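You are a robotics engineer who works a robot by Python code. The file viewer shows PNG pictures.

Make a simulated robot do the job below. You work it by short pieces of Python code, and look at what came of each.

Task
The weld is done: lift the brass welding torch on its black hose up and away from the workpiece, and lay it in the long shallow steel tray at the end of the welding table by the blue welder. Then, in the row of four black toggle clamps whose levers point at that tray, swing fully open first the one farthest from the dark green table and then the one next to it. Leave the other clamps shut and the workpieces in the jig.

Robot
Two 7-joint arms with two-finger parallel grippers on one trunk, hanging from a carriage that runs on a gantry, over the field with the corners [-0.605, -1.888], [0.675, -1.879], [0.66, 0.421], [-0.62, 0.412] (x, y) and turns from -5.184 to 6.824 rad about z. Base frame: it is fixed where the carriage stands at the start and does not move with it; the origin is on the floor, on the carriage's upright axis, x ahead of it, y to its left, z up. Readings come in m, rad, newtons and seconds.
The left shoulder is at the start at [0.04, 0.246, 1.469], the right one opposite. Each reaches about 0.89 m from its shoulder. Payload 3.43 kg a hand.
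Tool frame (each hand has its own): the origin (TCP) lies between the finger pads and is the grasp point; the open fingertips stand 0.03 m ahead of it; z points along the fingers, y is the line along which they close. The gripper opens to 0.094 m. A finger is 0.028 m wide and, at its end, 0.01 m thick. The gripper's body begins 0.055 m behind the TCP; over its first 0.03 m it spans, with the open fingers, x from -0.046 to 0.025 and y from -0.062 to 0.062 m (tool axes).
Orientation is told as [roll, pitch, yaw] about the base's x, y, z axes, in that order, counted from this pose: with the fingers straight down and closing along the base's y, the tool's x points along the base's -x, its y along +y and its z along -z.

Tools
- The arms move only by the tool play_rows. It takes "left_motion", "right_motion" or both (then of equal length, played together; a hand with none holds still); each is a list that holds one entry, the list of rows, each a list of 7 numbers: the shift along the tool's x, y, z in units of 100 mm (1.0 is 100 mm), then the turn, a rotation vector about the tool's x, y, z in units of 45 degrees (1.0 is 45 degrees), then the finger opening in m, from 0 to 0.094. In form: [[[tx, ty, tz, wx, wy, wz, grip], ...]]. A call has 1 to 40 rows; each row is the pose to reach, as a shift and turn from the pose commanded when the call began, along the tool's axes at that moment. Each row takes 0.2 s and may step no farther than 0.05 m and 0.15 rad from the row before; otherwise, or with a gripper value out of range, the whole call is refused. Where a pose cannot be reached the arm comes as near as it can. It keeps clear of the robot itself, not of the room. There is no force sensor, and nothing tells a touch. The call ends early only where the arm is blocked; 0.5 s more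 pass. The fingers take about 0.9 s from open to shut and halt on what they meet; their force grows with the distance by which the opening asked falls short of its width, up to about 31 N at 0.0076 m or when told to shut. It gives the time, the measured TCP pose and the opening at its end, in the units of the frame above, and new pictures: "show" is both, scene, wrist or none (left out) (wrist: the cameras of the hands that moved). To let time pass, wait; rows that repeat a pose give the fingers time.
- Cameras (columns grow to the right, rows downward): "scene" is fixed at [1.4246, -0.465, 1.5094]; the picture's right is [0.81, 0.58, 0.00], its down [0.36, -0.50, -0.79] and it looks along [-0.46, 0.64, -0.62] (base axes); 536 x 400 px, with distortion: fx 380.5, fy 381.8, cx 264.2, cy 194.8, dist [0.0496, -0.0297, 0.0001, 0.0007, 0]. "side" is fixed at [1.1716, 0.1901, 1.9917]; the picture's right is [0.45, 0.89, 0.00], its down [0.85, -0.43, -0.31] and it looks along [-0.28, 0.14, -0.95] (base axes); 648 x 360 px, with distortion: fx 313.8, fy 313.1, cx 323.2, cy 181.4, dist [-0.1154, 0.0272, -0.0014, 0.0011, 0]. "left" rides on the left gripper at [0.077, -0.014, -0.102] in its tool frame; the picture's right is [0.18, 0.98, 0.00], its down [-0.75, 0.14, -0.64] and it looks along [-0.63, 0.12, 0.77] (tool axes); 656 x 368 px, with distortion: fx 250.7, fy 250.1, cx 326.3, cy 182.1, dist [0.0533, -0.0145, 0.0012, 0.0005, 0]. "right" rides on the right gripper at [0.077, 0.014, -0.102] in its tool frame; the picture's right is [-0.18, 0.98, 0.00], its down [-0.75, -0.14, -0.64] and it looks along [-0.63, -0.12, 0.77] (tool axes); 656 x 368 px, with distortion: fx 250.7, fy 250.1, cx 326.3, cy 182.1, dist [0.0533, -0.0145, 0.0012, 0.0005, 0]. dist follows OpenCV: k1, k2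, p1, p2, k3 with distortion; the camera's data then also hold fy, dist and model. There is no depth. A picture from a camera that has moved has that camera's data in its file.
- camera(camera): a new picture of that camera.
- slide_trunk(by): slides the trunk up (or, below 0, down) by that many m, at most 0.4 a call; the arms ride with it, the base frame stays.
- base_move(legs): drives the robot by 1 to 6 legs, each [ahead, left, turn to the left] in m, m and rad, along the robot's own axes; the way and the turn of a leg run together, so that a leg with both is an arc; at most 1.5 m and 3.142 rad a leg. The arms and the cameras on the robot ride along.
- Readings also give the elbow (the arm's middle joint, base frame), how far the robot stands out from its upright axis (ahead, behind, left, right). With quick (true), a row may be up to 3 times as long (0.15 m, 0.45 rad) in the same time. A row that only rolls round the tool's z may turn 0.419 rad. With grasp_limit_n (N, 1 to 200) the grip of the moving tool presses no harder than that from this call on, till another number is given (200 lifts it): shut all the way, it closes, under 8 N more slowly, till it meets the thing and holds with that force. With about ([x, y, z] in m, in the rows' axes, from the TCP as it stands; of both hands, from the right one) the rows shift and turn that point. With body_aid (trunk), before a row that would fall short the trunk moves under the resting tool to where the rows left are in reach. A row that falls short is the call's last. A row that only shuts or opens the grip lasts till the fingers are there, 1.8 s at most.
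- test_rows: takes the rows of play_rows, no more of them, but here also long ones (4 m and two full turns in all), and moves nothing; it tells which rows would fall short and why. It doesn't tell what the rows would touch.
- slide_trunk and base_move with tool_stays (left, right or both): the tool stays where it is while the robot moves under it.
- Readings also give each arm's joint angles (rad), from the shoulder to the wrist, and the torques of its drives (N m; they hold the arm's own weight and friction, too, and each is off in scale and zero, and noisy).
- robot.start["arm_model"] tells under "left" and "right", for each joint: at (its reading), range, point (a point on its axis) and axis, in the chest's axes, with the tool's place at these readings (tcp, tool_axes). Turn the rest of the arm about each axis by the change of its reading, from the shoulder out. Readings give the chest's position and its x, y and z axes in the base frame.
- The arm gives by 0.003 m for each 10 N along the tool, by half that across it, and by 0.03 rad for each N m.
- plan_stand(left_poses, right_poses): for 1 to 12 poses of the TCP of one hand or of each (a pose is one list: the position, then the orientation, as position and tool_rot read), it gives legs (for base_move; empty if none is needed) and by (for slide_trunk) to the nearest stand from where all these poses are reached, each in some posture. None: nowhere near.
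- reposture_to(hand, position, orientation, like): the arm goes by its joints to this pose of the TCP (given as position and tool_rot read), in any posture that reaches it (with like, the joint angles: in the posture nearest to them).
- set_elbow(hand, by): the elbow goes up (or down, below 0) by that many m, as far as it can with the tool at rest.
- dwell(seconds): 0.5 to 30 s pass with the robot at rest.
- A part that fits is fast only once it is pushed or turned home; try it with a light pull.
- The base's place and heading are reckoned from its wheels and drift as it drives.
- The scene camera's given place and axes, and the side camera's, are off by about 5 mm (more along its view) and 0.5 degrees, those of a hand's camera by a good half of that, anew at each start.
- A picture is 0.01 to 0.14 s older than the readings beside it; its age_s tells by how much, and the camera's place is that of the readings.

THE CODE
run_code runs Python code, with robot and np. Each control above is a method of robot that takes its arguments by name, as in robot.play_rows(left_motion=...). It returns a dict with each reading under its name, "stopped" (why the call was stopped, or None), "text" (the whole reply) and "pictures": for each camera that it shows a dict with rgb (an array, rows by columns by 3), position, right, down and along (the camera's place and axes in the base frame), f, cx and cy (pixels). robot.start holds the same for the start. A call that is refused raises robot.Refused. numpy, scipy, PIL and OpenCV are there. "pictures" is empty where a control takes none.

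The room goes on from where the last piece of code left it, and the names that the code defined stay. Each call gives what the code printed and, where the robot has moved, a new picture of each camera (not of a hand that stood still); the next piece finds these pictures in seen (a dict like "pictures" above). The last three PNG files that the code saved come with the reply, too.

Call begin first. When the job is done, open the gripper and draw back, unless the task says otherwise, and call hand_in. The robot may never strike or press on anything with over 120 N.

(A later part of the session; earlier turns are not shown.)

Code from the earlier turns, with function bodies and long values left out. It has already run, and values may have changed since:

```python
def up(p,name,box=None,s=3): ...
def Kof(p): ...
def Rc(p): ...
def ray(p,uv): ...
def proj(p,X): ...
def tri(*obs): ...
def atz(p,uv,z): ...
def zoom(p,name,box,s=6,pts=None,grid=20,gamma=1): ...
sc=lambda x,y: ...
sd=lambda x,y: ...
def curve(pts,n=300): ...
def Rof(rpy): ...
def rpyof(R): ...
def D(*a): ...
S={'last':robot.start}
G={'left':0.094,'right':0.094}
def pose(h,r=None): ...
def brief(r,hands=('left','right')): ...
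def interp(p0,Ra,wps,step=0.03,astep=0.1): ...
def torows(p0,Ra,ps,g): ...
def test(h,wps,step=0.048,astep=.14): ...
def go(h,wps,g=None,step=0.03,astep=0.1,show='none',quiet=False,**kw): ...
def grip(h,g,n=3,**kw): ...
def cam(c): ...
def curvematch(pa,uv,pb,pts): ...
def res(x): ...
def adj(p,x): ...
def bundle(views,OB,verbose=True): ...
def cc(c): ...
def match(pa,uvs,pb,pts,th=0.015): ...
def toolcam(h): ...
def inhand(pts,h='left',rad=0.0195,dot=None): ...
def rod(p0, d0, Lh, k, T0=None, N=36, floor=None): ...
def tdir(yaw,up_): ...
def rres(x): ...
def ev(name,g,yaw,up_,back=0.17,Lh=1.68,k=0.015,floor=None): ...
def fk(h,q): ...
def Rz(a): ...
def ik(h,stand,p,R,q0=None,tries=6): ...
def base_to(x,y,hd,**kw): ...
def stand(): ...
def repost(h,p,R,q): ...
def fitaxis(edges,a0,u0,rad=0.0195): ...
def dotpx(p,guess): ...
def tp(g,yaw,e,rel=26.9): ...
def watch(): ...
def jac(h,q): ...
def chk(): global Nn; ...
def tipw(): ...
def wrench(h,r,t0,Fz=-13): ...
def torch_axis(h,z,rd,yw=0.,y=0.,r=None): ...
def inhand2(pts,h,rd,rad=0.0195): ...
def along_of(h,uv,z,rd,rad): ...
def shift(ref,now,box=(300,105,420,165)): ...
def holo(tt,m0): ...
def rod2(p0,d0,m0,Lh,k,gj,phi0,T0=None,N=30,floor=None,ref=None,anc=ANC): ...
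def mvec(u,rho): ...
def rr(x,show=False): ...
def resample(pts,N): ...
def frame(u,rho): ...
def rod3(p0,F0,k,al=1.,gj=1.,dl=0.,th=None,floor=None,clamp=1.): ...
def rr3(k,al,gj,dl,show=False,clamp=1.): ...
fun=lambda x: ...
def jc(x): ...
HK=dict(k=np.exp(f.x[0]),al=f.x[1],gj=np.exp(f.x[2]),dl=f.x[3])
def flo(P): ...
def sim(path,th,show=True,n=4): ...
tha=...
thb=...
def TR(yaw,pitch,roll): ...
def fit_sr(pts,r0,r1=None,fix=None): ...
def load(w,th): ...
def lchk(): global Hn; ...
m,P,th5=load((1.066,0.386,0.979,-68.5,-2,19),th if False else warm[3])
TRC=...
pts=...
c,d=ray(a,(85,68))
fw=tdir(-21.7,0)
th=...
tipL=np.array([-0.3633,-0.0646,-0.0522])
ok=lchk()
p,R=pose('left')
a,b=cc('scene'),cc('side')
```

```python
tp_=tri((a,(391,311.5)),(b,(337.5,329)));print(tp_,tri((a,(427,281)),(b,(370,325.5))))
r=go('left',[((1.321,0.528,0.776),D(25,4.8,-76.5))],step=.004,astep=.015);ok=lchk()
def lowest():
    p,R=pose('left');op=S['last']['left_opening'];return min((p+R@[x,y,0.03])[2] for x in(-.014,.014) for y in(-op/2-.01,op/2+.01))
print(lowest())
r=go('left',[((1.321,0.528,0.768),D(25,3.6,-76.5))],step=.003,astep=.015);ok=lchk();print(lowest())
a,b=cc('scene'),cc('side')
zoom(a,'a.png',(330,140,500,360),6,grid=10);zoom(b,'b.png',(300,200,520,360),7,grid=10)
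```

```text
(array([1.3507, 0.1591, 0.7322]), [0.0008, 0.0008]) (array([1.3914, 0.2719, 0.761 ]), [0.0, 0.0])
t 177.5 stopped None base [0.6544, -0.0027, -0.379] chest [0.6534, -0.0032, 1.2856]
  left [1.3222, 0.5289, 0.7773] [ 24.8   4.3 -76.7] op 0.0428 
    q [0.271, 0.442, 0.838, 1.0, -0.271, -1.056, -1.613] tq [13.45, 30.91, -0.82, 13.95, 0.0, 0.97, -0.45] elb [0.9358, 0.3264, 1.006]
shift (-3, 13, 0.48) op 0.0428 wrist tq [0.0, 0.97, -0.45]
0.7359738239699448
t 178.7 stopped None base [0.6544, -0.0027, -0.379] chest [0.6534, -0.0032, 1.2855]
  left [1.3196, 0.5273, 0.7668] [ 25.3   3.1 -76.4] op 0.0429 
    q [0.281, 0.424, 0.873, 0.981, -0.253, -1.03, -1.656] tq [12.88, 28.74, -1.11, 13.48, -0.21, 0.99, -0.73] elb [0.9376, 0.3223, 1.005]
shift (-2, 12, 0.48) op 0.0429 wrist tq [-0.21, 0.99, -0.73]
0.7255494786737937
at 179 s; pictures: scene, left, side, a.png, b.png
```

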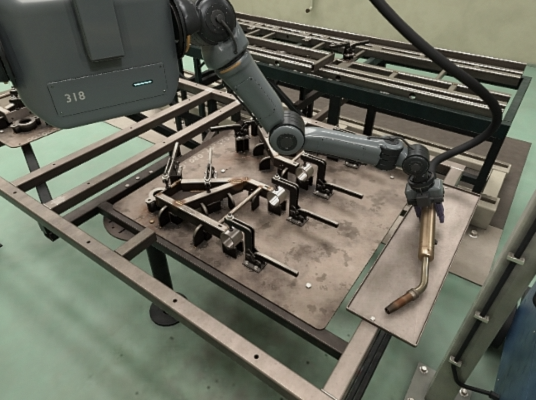

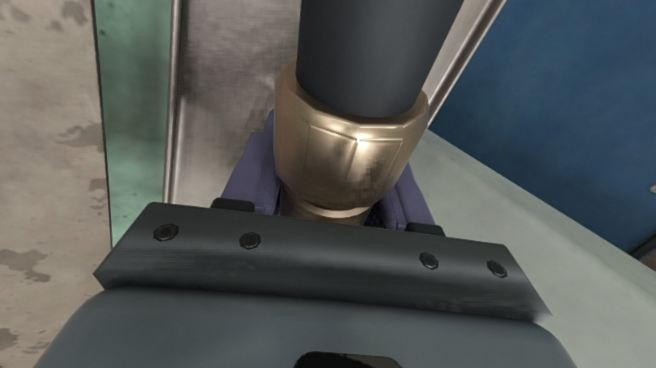

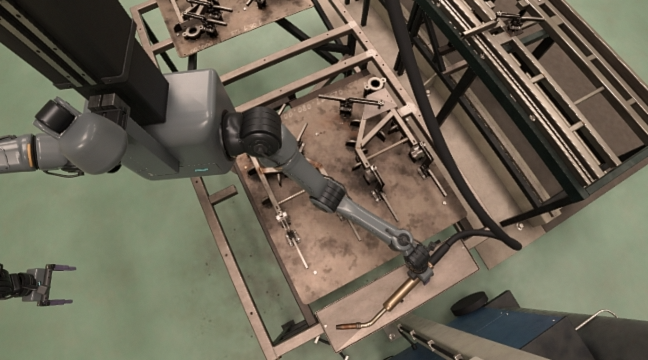

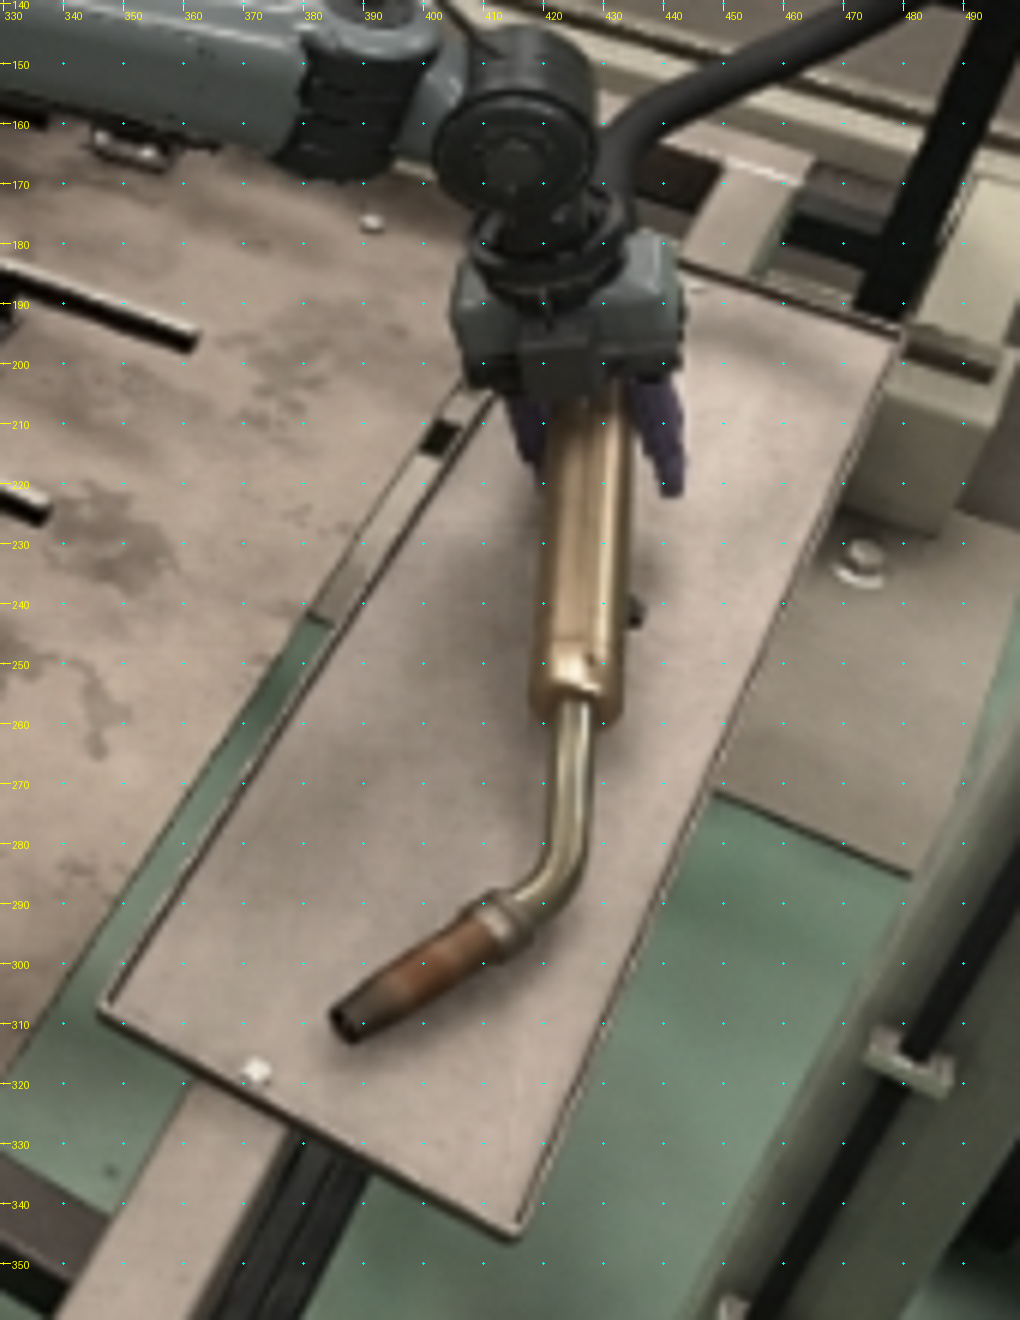

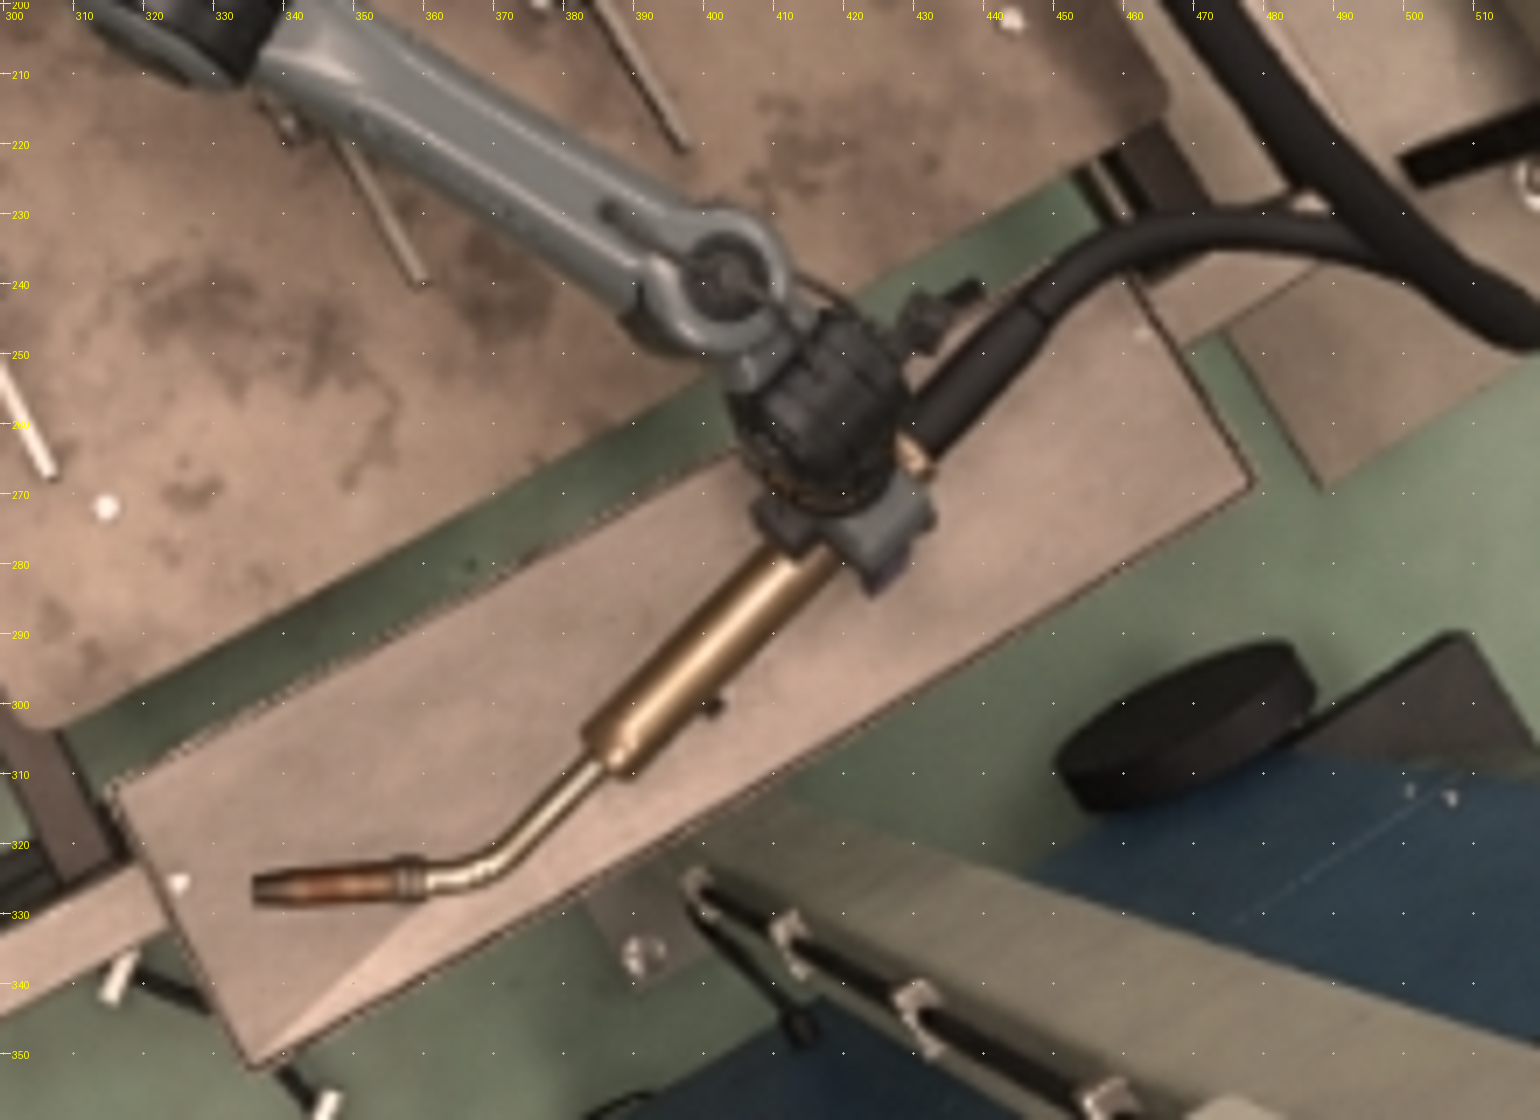

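```python
Hb=Hn
for F_ in(22,16,11):
    r=robot.play_rows(left_motion=[[[0,0,0,0,0,0,0.0]]*4],grasp_limit_n=F_);brief(r,('left',));lchk()
a,b=cc('scene'),cc('side')
zoom(a,'a.png',(330,140,500,360),6,grid=10);zoom(b,'b.png',(300,200,520,360),7,grid=10)
```

```text
t 179.6 stopped None base [0.6544, -0.0027, -0.379] chest [0.6535, -0.0033, 1.2855]
  left [1.3195, 0.5274, 0.7668] [ 25.    3.1 -76.5] op 0.0428 
    q [0.283, 0.428, 0.871, 0.976, -0.255, -1.035, -1.658] tq [12.73, 29.82, -1.13, 13.28, -0.22, 0.98, -0.77] elb [0.9361, 0.3258, 1.0052]
shift (-1, 0, 1.0) op 0.0428 wrist tq [-0.22, 0.98, -0.77]
t 180.5 stopped None base [0.6544, -0.0026, -0.379] chest [0.6534, -0.0032, 1.2855]
  left [1.3195, 0.5274, 0.7665] [ 25.    3.3 -76.5] op 0.0431 
    q [0.281, 0.428, 0.866, 0.977, -0.251, -1.033, -1.658] tq [13.03, 29.43, -1.0, 13.44, -0.16, 1.05, -0.51] elb [0.9382, 0.3223, 1.0022]
shift (-3, -3, 0.96) op 0.0431 wrist tq [-0.16, 1.05, -0.51]
t 182.3 stopped None base [0.6544, -0.0027, -0.379] chest [0.6545, -0.0031, 1.2849]
  left [1.3224, 0.5283, 0.7704] [ 24.5   3.7 -76.6] op 0.0399 
    q [0.284, 0.436, 0.853, 0.97, -0.25, -1.038, -1.651] tq [8.62, 21.36, -0.51, 9.46, 0.1, 0.7, -0.18] elb [0.9387, 0.3264, 1.0038]
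shift (-16, -68, 0.32) op 0.0399 wrist tq [0.1, 0.7, -0.18]
at 183 s; pictures: scene, left, side, a.png, b.png
```

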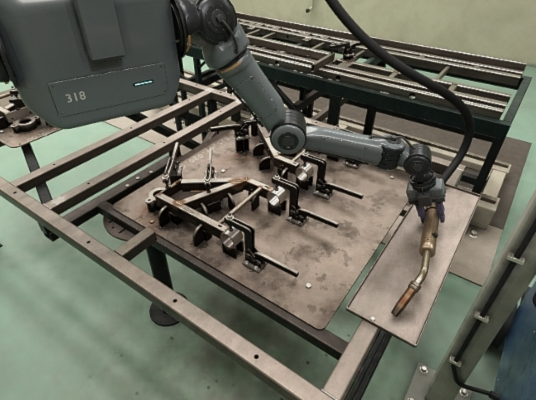

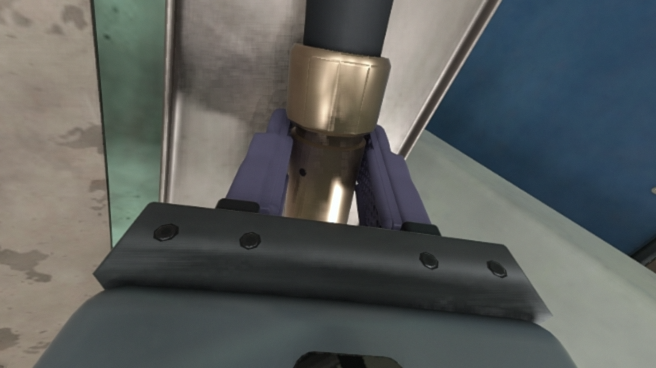

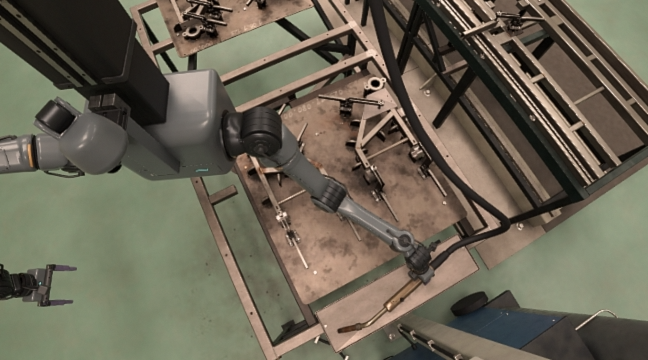

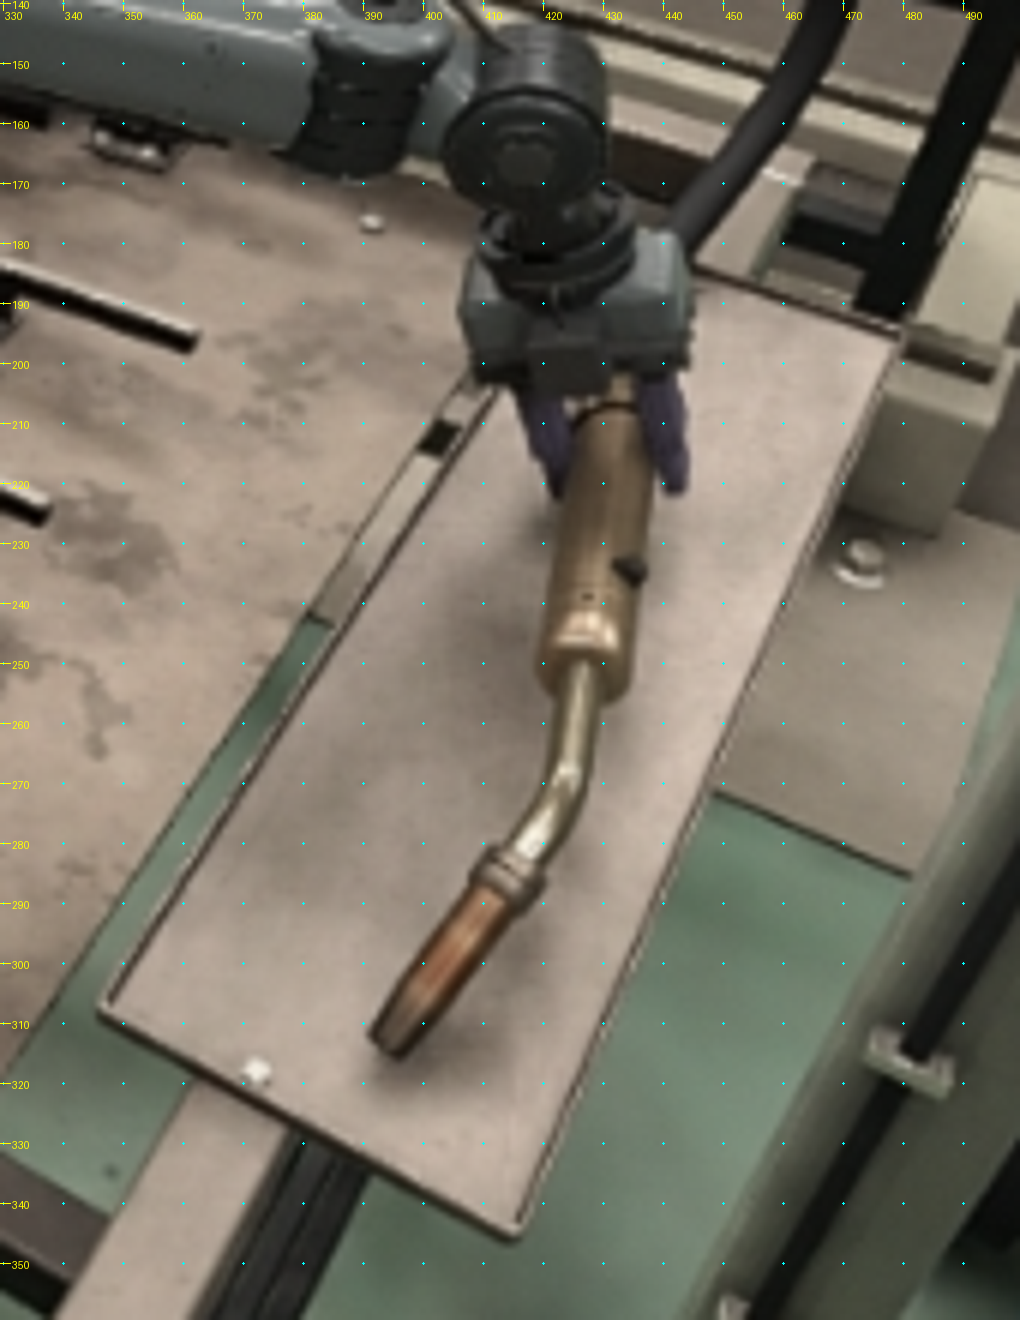

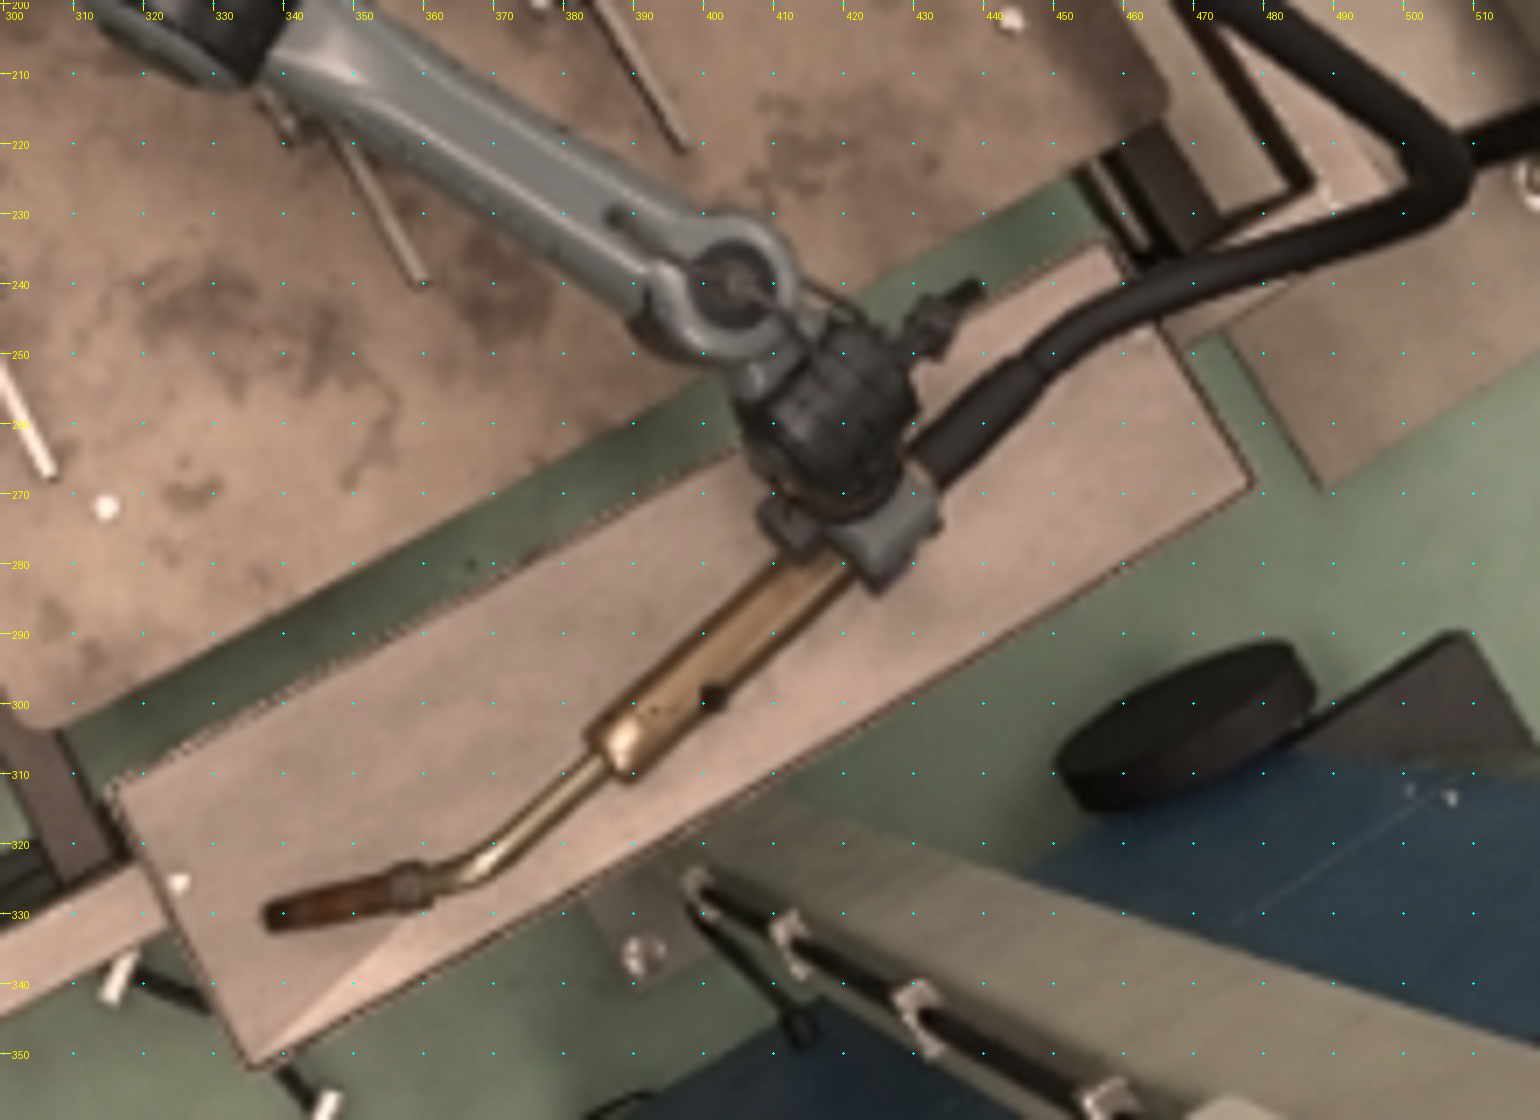

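```python
rows=[[0,0,-0.01*i*0.6,0,0,0,g] for i,g in enumerate((0.042,0.046,0.050,0.054,0.058,0.062,0.066,0.066))];G['left']=0.066
r=robot.play_rows(left_motion=[rows]);brief(r,('left',))
r=robot.dwell(seconds=1.5);brief(r,())
a,b=cc('scene'),cc('side');cc('left')
zoom(a,'a.png',(330,140,500,360),6,grid=10);zoom(b,'b.png',(300,200,520,360),7,grid=10)
```

```text
t 186.6 stopped None base [0.6544, -0.0026, -0.379] chest [0.6545, -0.0029, 1.2848]
  left [1.3191, 0.5289, 0.7722] [ 24.5   3.9 -76.8] op 0.066 
    q [0.269, 0.426, 0.862, 1.002, -0.26, -1.054, -1.648] tq [8.58, 20.96, -0.75, 9.27, 0.04, 0.45, -0.04] elb [0.936, 0.3246, 1.0028]
t 188.1 stopped None base [0.6544, -0.0027, -0.379] chest [0.6547, -0.003, 1.2848]
at 188 s; pictures: scene, left, side, a.png, b.png
```

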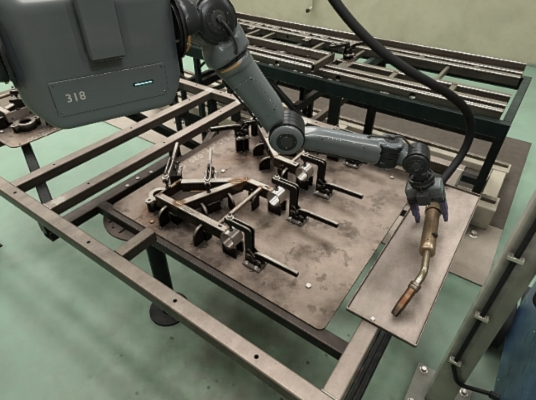

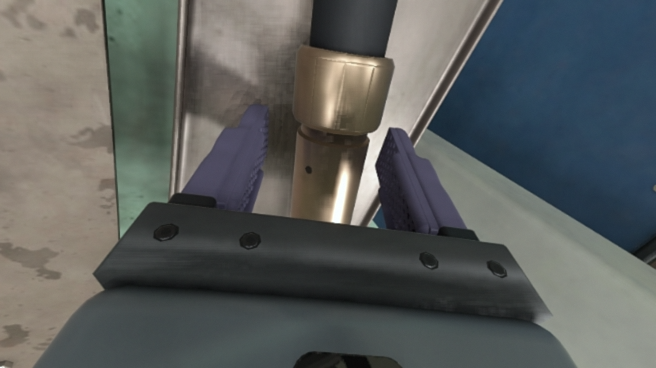

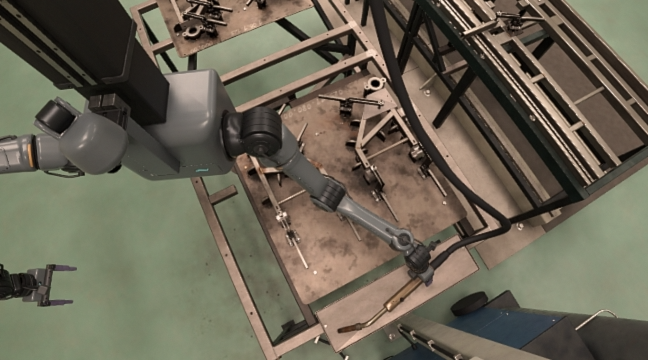

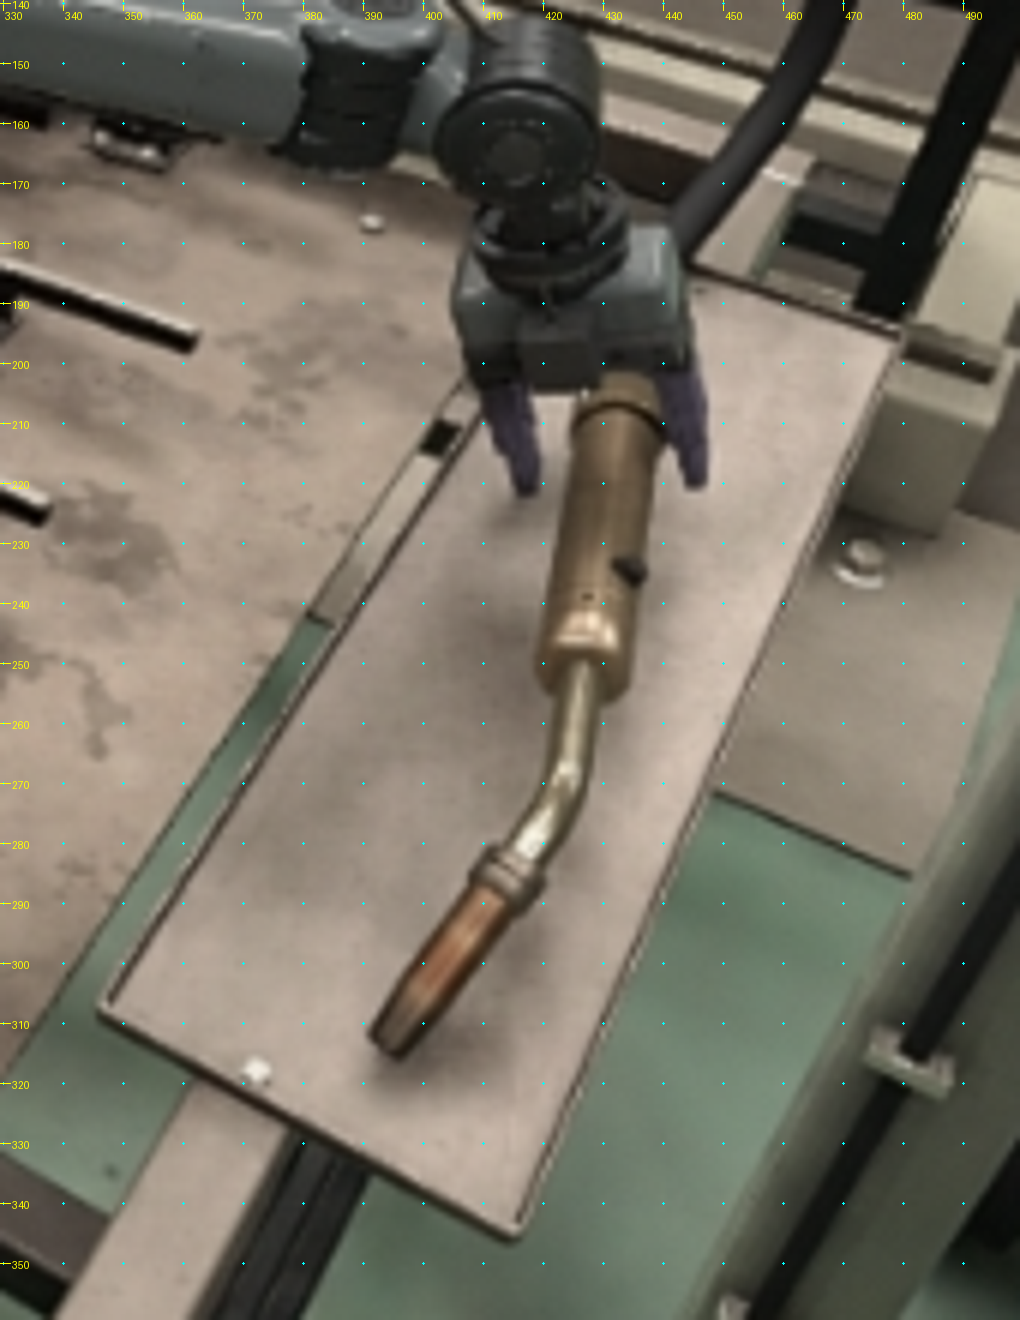

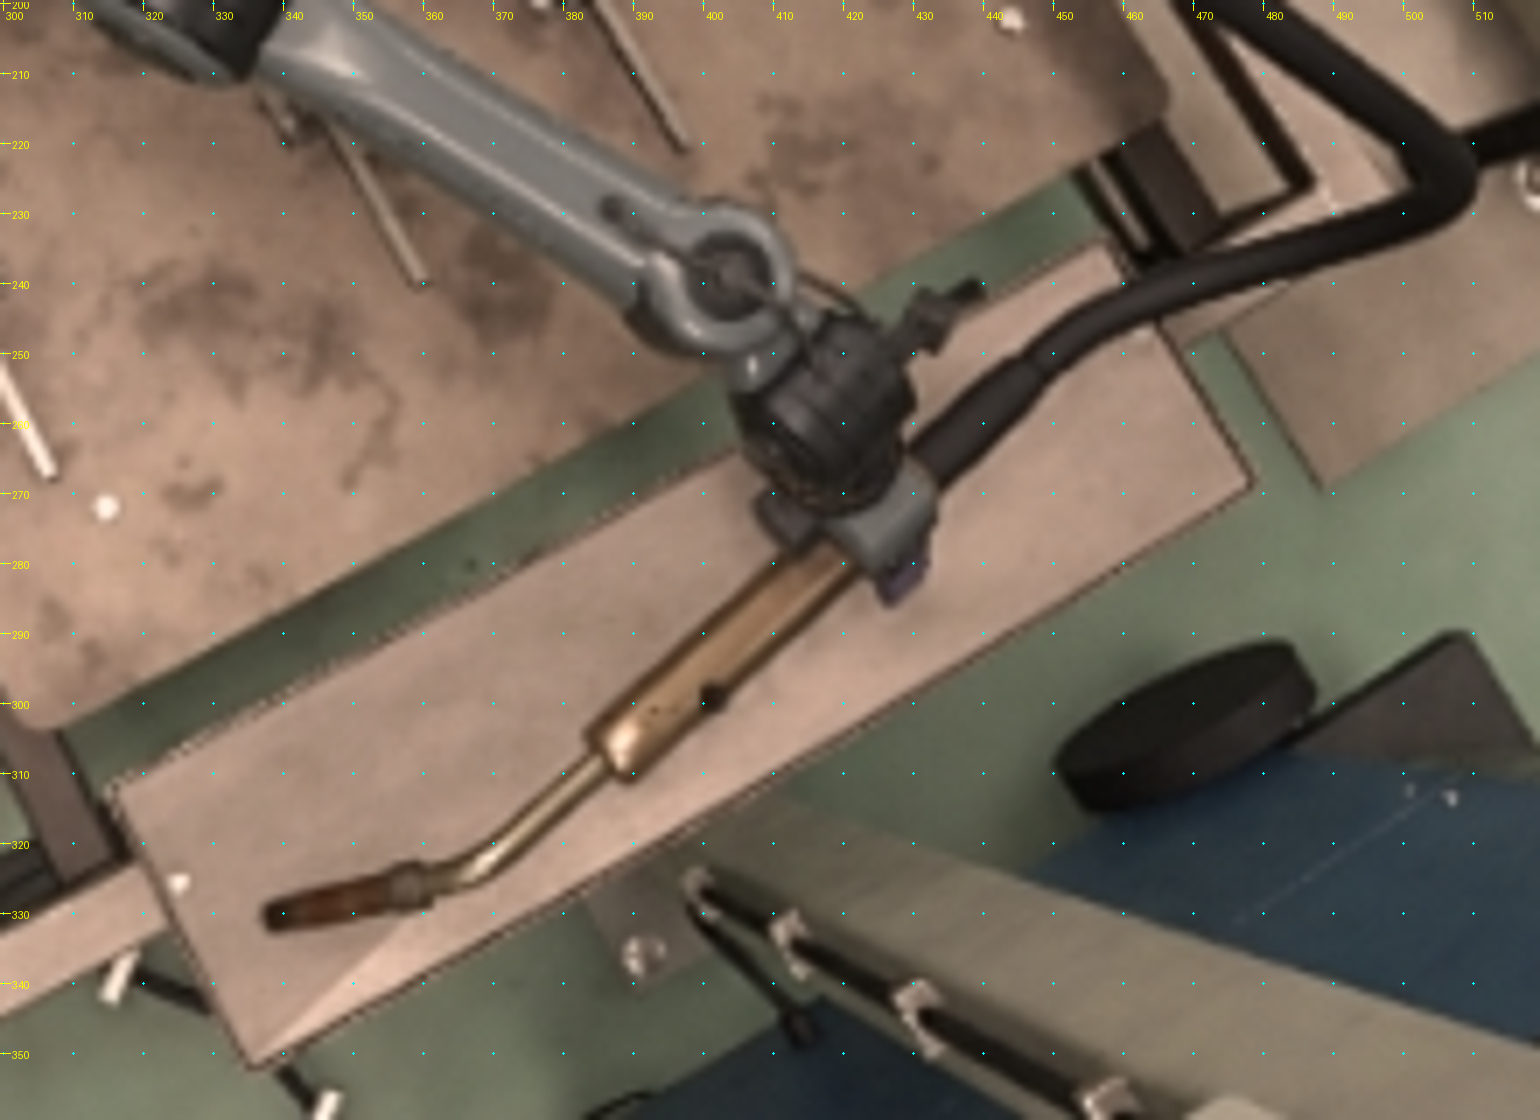

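```python
p,R=pose('left')
r=go('left',[(p-0.09*R[:,2],R),((1.17,0.40,0.92),D(15,0,-60))],step=.02,astep=.08,grasp_limit_n=200)
r=robot.dwell(seconds=2);brief(r,())
a,b=cc('scene'),cc('side');TA,TB=a,b
zoom(a,'a.png',(330,140,500,360),6,grid=10);zoom(b,'b.png',(300,200,520,360),7,grid=10)
```

```text
t 191.3 stopped None base [0.6544, -0.0026, -0.379] chest [0.6548, -0.0029, 1.2848]
  left [1.1684, 0.3961, 0.9207] [ 14.9   0.1 -59.9] op 0.066 
    q [0.093, 0.007, 0.902, 2.033, -0.246, -1.841, -1.353] tq [6.1, 11.15, -1.49, 8.39, 0.09, 0.19, -0.09] elb [0.8394, 0.2181, 0.9515]
t 193.3 stopped None base [0.6544, -0.0027, -0.379] chest [0.6547, -0.003, 1.2848]
at 193 s; pictures: scene, left, side, a.png, b.png
```

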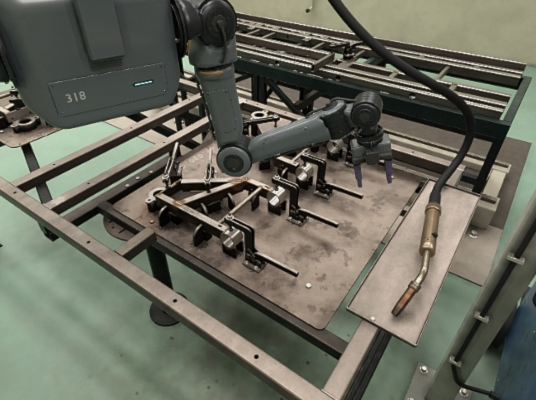

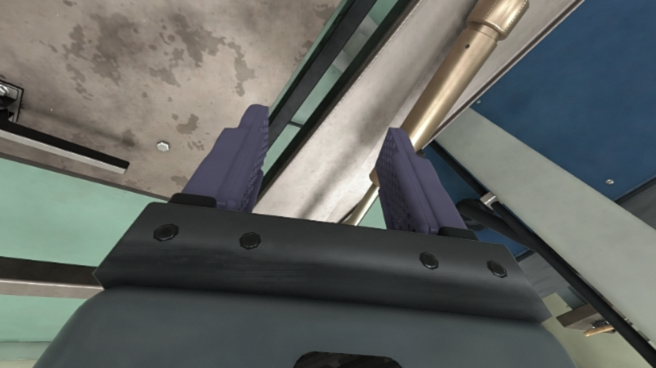

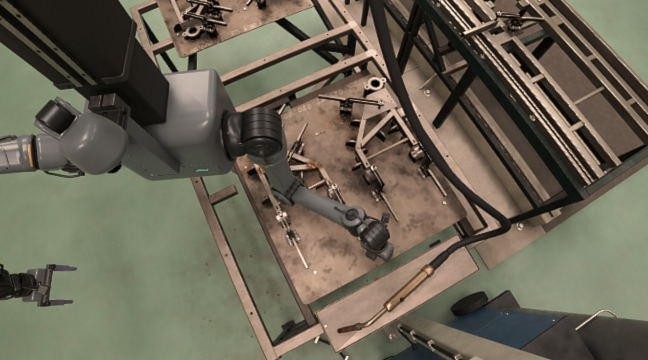

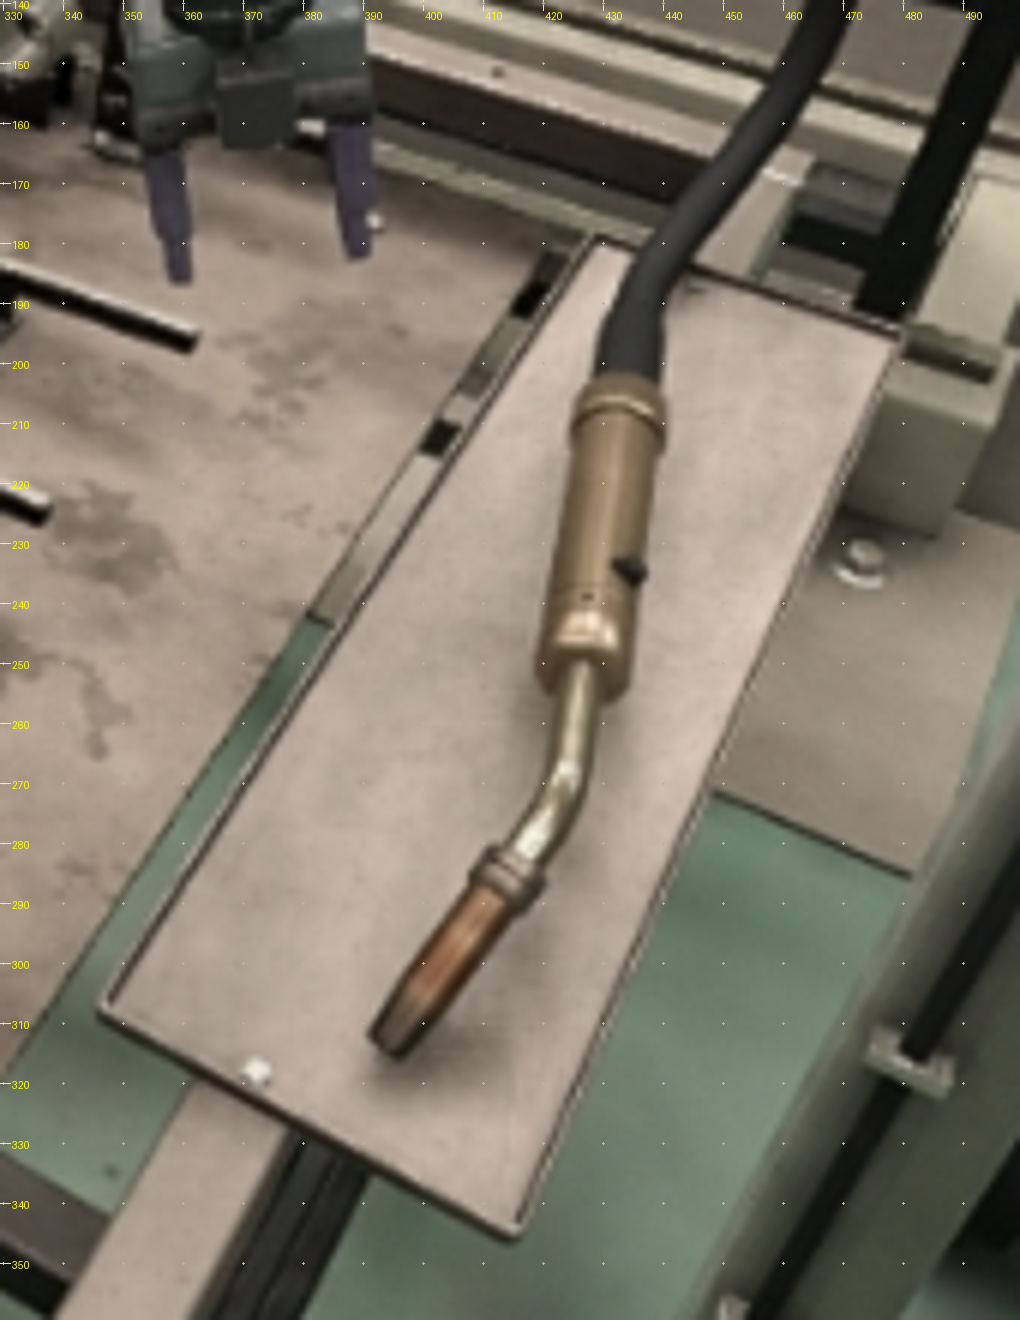

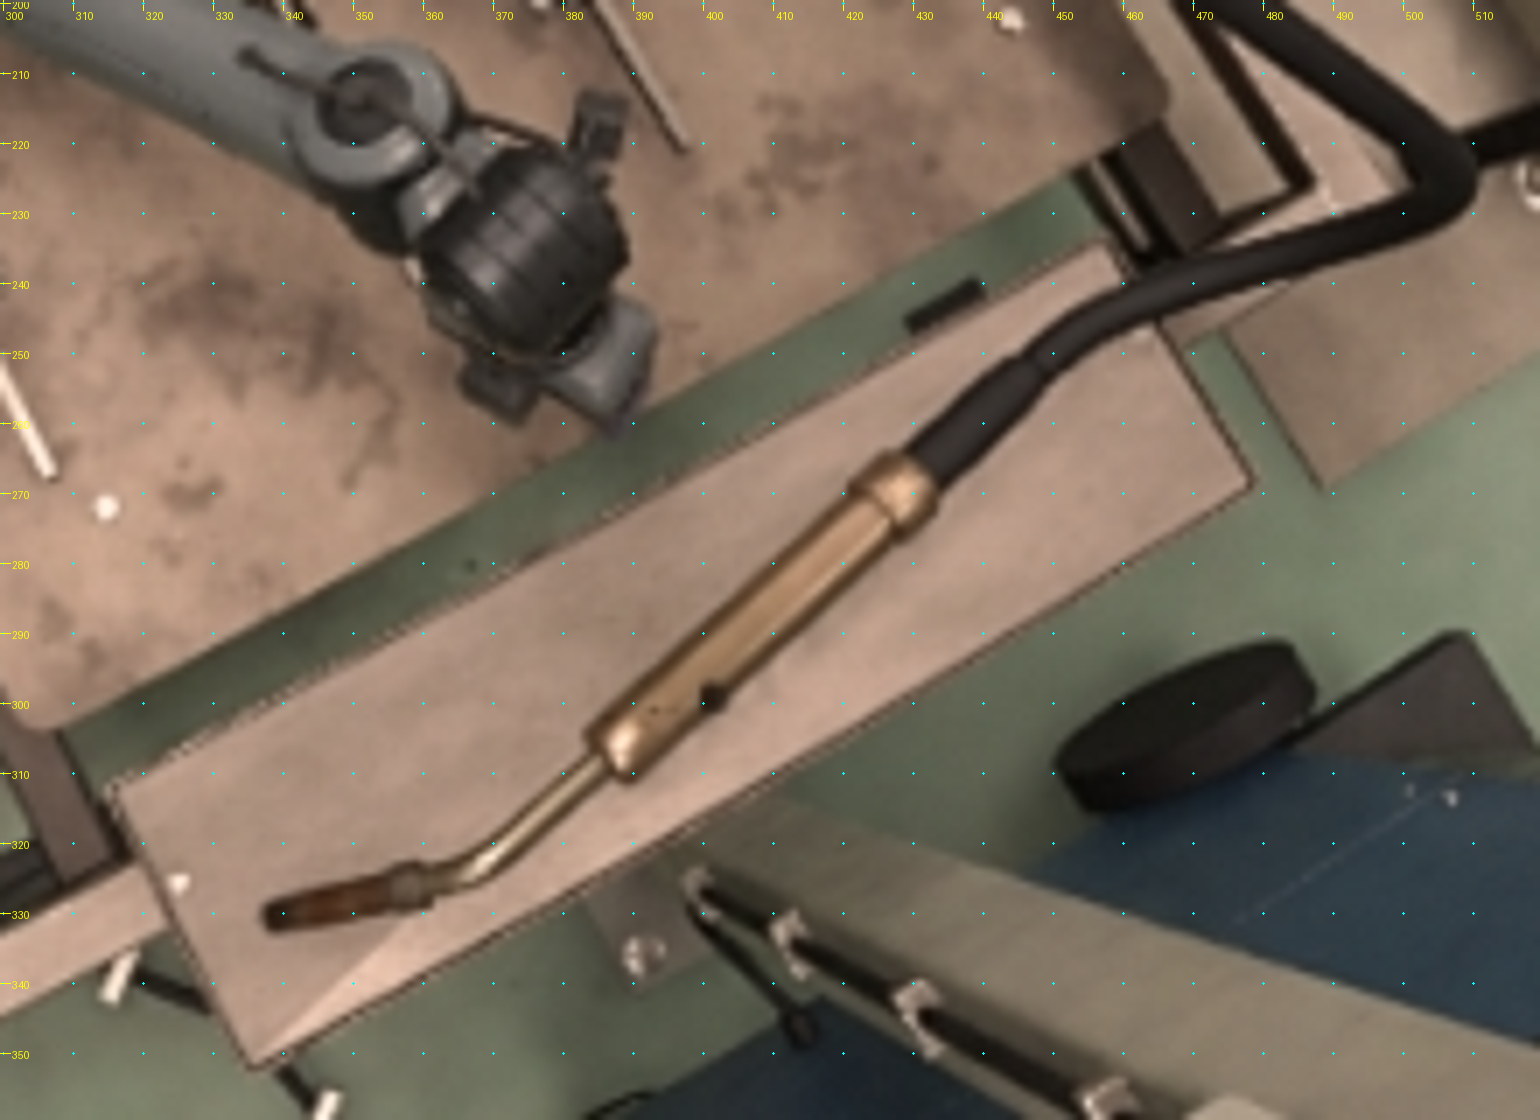

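```python
for k,u,v in [('tip',(394,314),(337.5,330.3)),('bend',(423.5,272),(366,324)),('front',(426.5,250),(387,307.5)),('collar',(432.5,209.5),(427,270.5)),('sr',(435.5,190),(447,253))]: print(k,tri((a,u),(b,v)))
match(a,[(452,163),(467,138),(468,115),(455,97),(425,76),(390,52),(360,27),(338,3)],b,[(462,243),(485,235),(502,229),(507,222),(495,211),(470,195),(440,165),(415,125),(392,70),(378,5)])
r=robot.slide_trunk(by=0.08);brief(r,('left',))
wp=[((1.02,0.30,0.90),D(0,-20,-90))]
test('left',wp)
```

```text
tip (array([1.3569, 0.1574, 0.7304]), [0.001, 0.001])
bend (array([1.376 , 0.2598, 0.7954]), [0.0019, 0.0019])
front (array([1.3609, 0.3564, 0.7791]), [0.001, 0.001])
collar (array([1.3198, 0.5668, 0.7526]), [0.0001, 0.0001])
sr (array([1.2989, 0.6739, 0.7516]), [0.0014, 0.0014])
(452, 163) [(9, [1.303, 0.818, 0.781], 0.0004), (29, [1.285, 1.023, 0.665], 0.0025)]
(467, 138) [(19, [1.315, 0.856, 0.865], 0.0002), (23, [1.311, 0.908, 0.839], 0.0003)]
(468, 115) [(18, [1.301, 0.783, 0.973], 0.0003), (24, [1.295, 0.848, 0.945], 0.0001)]
(455, 97) [(7, [1.267, 0.656, 1.068], 0.0001), (30, [1.249, 0.801, 1.012], 0.0018)]
(425, 76) [(44, [1.164, 0.709, 1.088], 0.0)]
(390, 52) [(61, [1.07, 0.641, 1.157], 0.0006)]
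(360, 27) [(77, [0.987, 0.601, 1.219], 0.0004)]
(338, 3) [(91, [0.923, 0.578, 1.275], 0.0003)]
t 194.8 stopped None base [0.6544, -0.0026, -0.379] chest [0.654, -0.0032, 1.3657]
  left [1.1687, 0.3985, 0.998] [ 14.8  -0.1 -60.1] op 0.066 
    q [0.094, 0.003, 0.908, 2.03, -0.255, -1.838, -1.349] tq [6.25, 11.11, -1.53, 8.67, 0.07, 0.2, -0.1] elb [0.8405, 0.2155, 1.0281]
left hand would fall short: row 6 (row 6: the arm would meet the robot's body; short by 0.023 m and 0.087 rad; another posture of the arm reaches the last pose; with body_aid the robot looks for a place from which the rows are in reach)
at 195 s; pictures: scene, right, left, side
```

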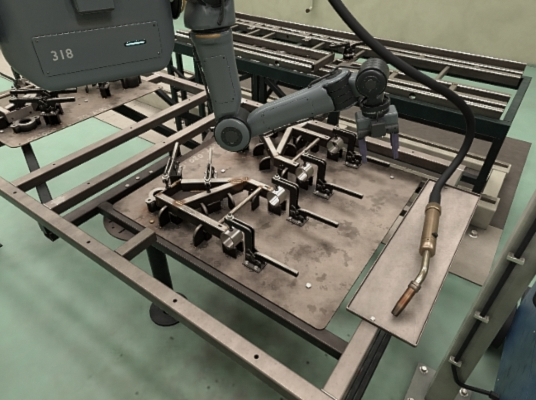

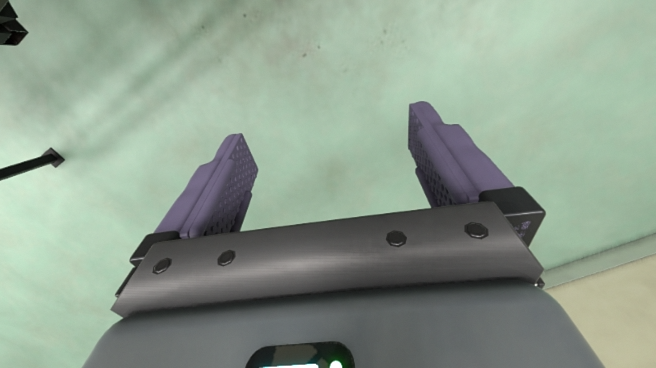

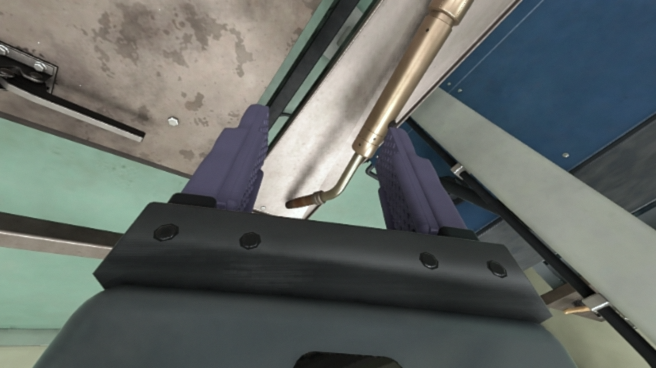

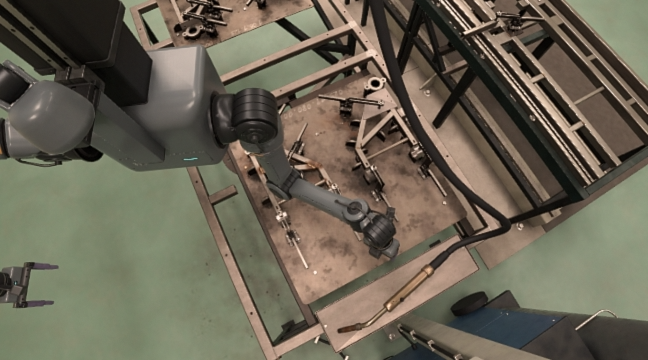

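```python
def rest(g,yaw,rho,th):
    # collar rear on the floor, nozzle tip on the floor
    e=max(np.degrees((0.085*np.sin(np.radians(-rho))+0.008-0.0235)/0.42),-1.5)
    u=tdir(yaw,e);gg=np.array([g[0],g[1],0.7465+0.057*u[2]]);p0=gg-0.139*u
    P,F,M,th=rod3(p0,frame(u,rho),th=th,floor=flo,**HK);F=6*F;M=6*M
    c=gg-0.057*u;t=tdir(yaw+90,0);tip=gg+0.363*u+0.085*mvec(u,rho);com=gg+0.11*u+0.008*mvec(u,rho)
    Mc=M+np.cross(p0-c,F)+np.cross(com-c,[0,0,-8]);r_=tip-c;uh=tdir(yaw,0)
    N1=(Mc@t)/(r_@uh);roll=(Mc+np.cross(r_,[0,0,N1]))@uh;N2=8-F[2]-N1
    f1=-Mc[2]/(r_@uh);f2=-F[:2]-f1*t[:2]
    return th,'e %.1f roll %.2f Ntip %.1f mu_tip %.2f mu_rear %.2f'%(e,roll,N1,abs(f1)/max(N1,.01),np.linalg.norm(f2)/N2)
for g,yaw,t0_ in [((1.328,0.525),-79,tha),((1.30,0.51),-72,tha),((1.295,0.51),-80,tha),((1.30,0.33),90,thb),((1.30,0.36),78,thb)]:
    th=t0_
    if yaw<0: th=load((g[0],g[1],0.78,yaw,0,0),th5)[2]
    for rho in(0,-20,-35,-50,-65):
        th,s=rest(g,yaw,rho,th);print(g,yaw,rho,s)
```

```text
(1.328, 0.525) -79 0 e -1.5 roll 0.63 Ntip 2.7 mu_tip 0.47 mu_rear 0.85
(1.328, 0.525) -79 -20 e 1.9 roll 0.41 Ntip 2.3 mu_tip 0.45 mu_rear 0.53
(1.328, 0.525) -79 -35 e 4.5 roll 0.29 Ntip 2.0 mu_tip 0.43 mu_rear 0.38
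(1.328, 0.525) -79 -50 e 6.8 roll 0.20 Ntip 1.7 mu_tip 0.40 mu_rear 0.26
(1.328, 0.525) -79 -65 e 8.4 roll 0.16 Ntip 1.5 mu_tip 0.36 mu_rear 0.18
(1.3, 0.51) -72 0 e -1.5 roll 0.49 Ntip 2.2 mu_tip 0.51 mu_rear 0.59
(1.3, 0.51) -72 -20 e 1.9 roll 0.28 Ntip 1.8 mu_tip 0.46 mu_rear 0.36
(1.3, 0.51) -72 -35 e 4.5 roll 0.17 Ntip 1.5 mu_tip 0.41 mu_rear 0.24
(1.3, 0.51) -72 -50 e 6.8 roll 0.10 Ntip 1.2 mu_tip 0.33 mu_rear 0.14
(1.3, 0.51) -72 -65 e 8.4 roll 0.07 Ntip 1.0 mu_tip 0.21 mu_rear 0.07
(1.295, 0.51) -80 0 e -1.5 roll 0.54 Ntip 2.6 mu_tip 0.43 mu_rear 0.70
(1.295, 0.51) -80 -20 e 1.9 roll 0.33 Ntip 2.2 mu_tip 0.41 mu_rear 0.43
(1.295, 0.51) -80 -35 e 4.5 roll 0.21 Ntip 1.9 mu_tip 0.38 mu_rear 0.30
(1.295, 0.51) -80 -50 e 6.8 roll 0.14 Ntip 1.5 mu_tip 0.35 mu_rear 0.20
(1.295, 0.51) -80 -65 e 8.4 roll 0.11 Ntip 1.4 mu_tip 0.27 mu_rear 0.12
(1.3, 0.33) 90 0 e -1.5 roll -0.35 Ntip 2.7 mu_tip 0.63 mu_rear 0.69
(1.3, 0.33) 90 -20 e 1.9 roll -0.59 Ntip 2.5 mu_tip 0.61 mu_rear 0.51
(1.3, 0.33) 90 -35 e 4.5 roll -0.74 Ntip 2.4 mu_tip 0.61 mu_rear 0.42
(1.3, 0.33) 90 -50 e 6.8 roll -0.87 Ntip 2.3 mu_tip 0.62 mu_rear 0.36
(1.3, 0.33) 90 -65 e 8.4 roll -0.98 Ntip 2.1 mu_tip 0.64 mu_rear 0.32
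(1.3, 0.36) 78 0 e -1.5 roll -0.40 Ntip 2.2 mu_tip 0.52 mu_rear 0.40
(1.3, 0.36) 78 -20 e 1.9 roll -0.64 Ntip 2.0 mu_tip 0.53 mu_rear 0.30
(1.3, 0.36) 78 -35 e 4.5 roll -0.79 Ntip 1.8 mu_tip 0.56 mu_rear 0.25
(1.3, 0.36) 78 -50 e 6.8 roll -0.91 Ntip 1.6 mu_tip 0.62 mu_rear 0.22
(1.3, 0.36) 78 -65 e 8.4 roll -1.02 Ntip 1.6 mu_tip 0.64 mu_rear 0.20
at 195 s; pictures: none, as the robot has not moved
```

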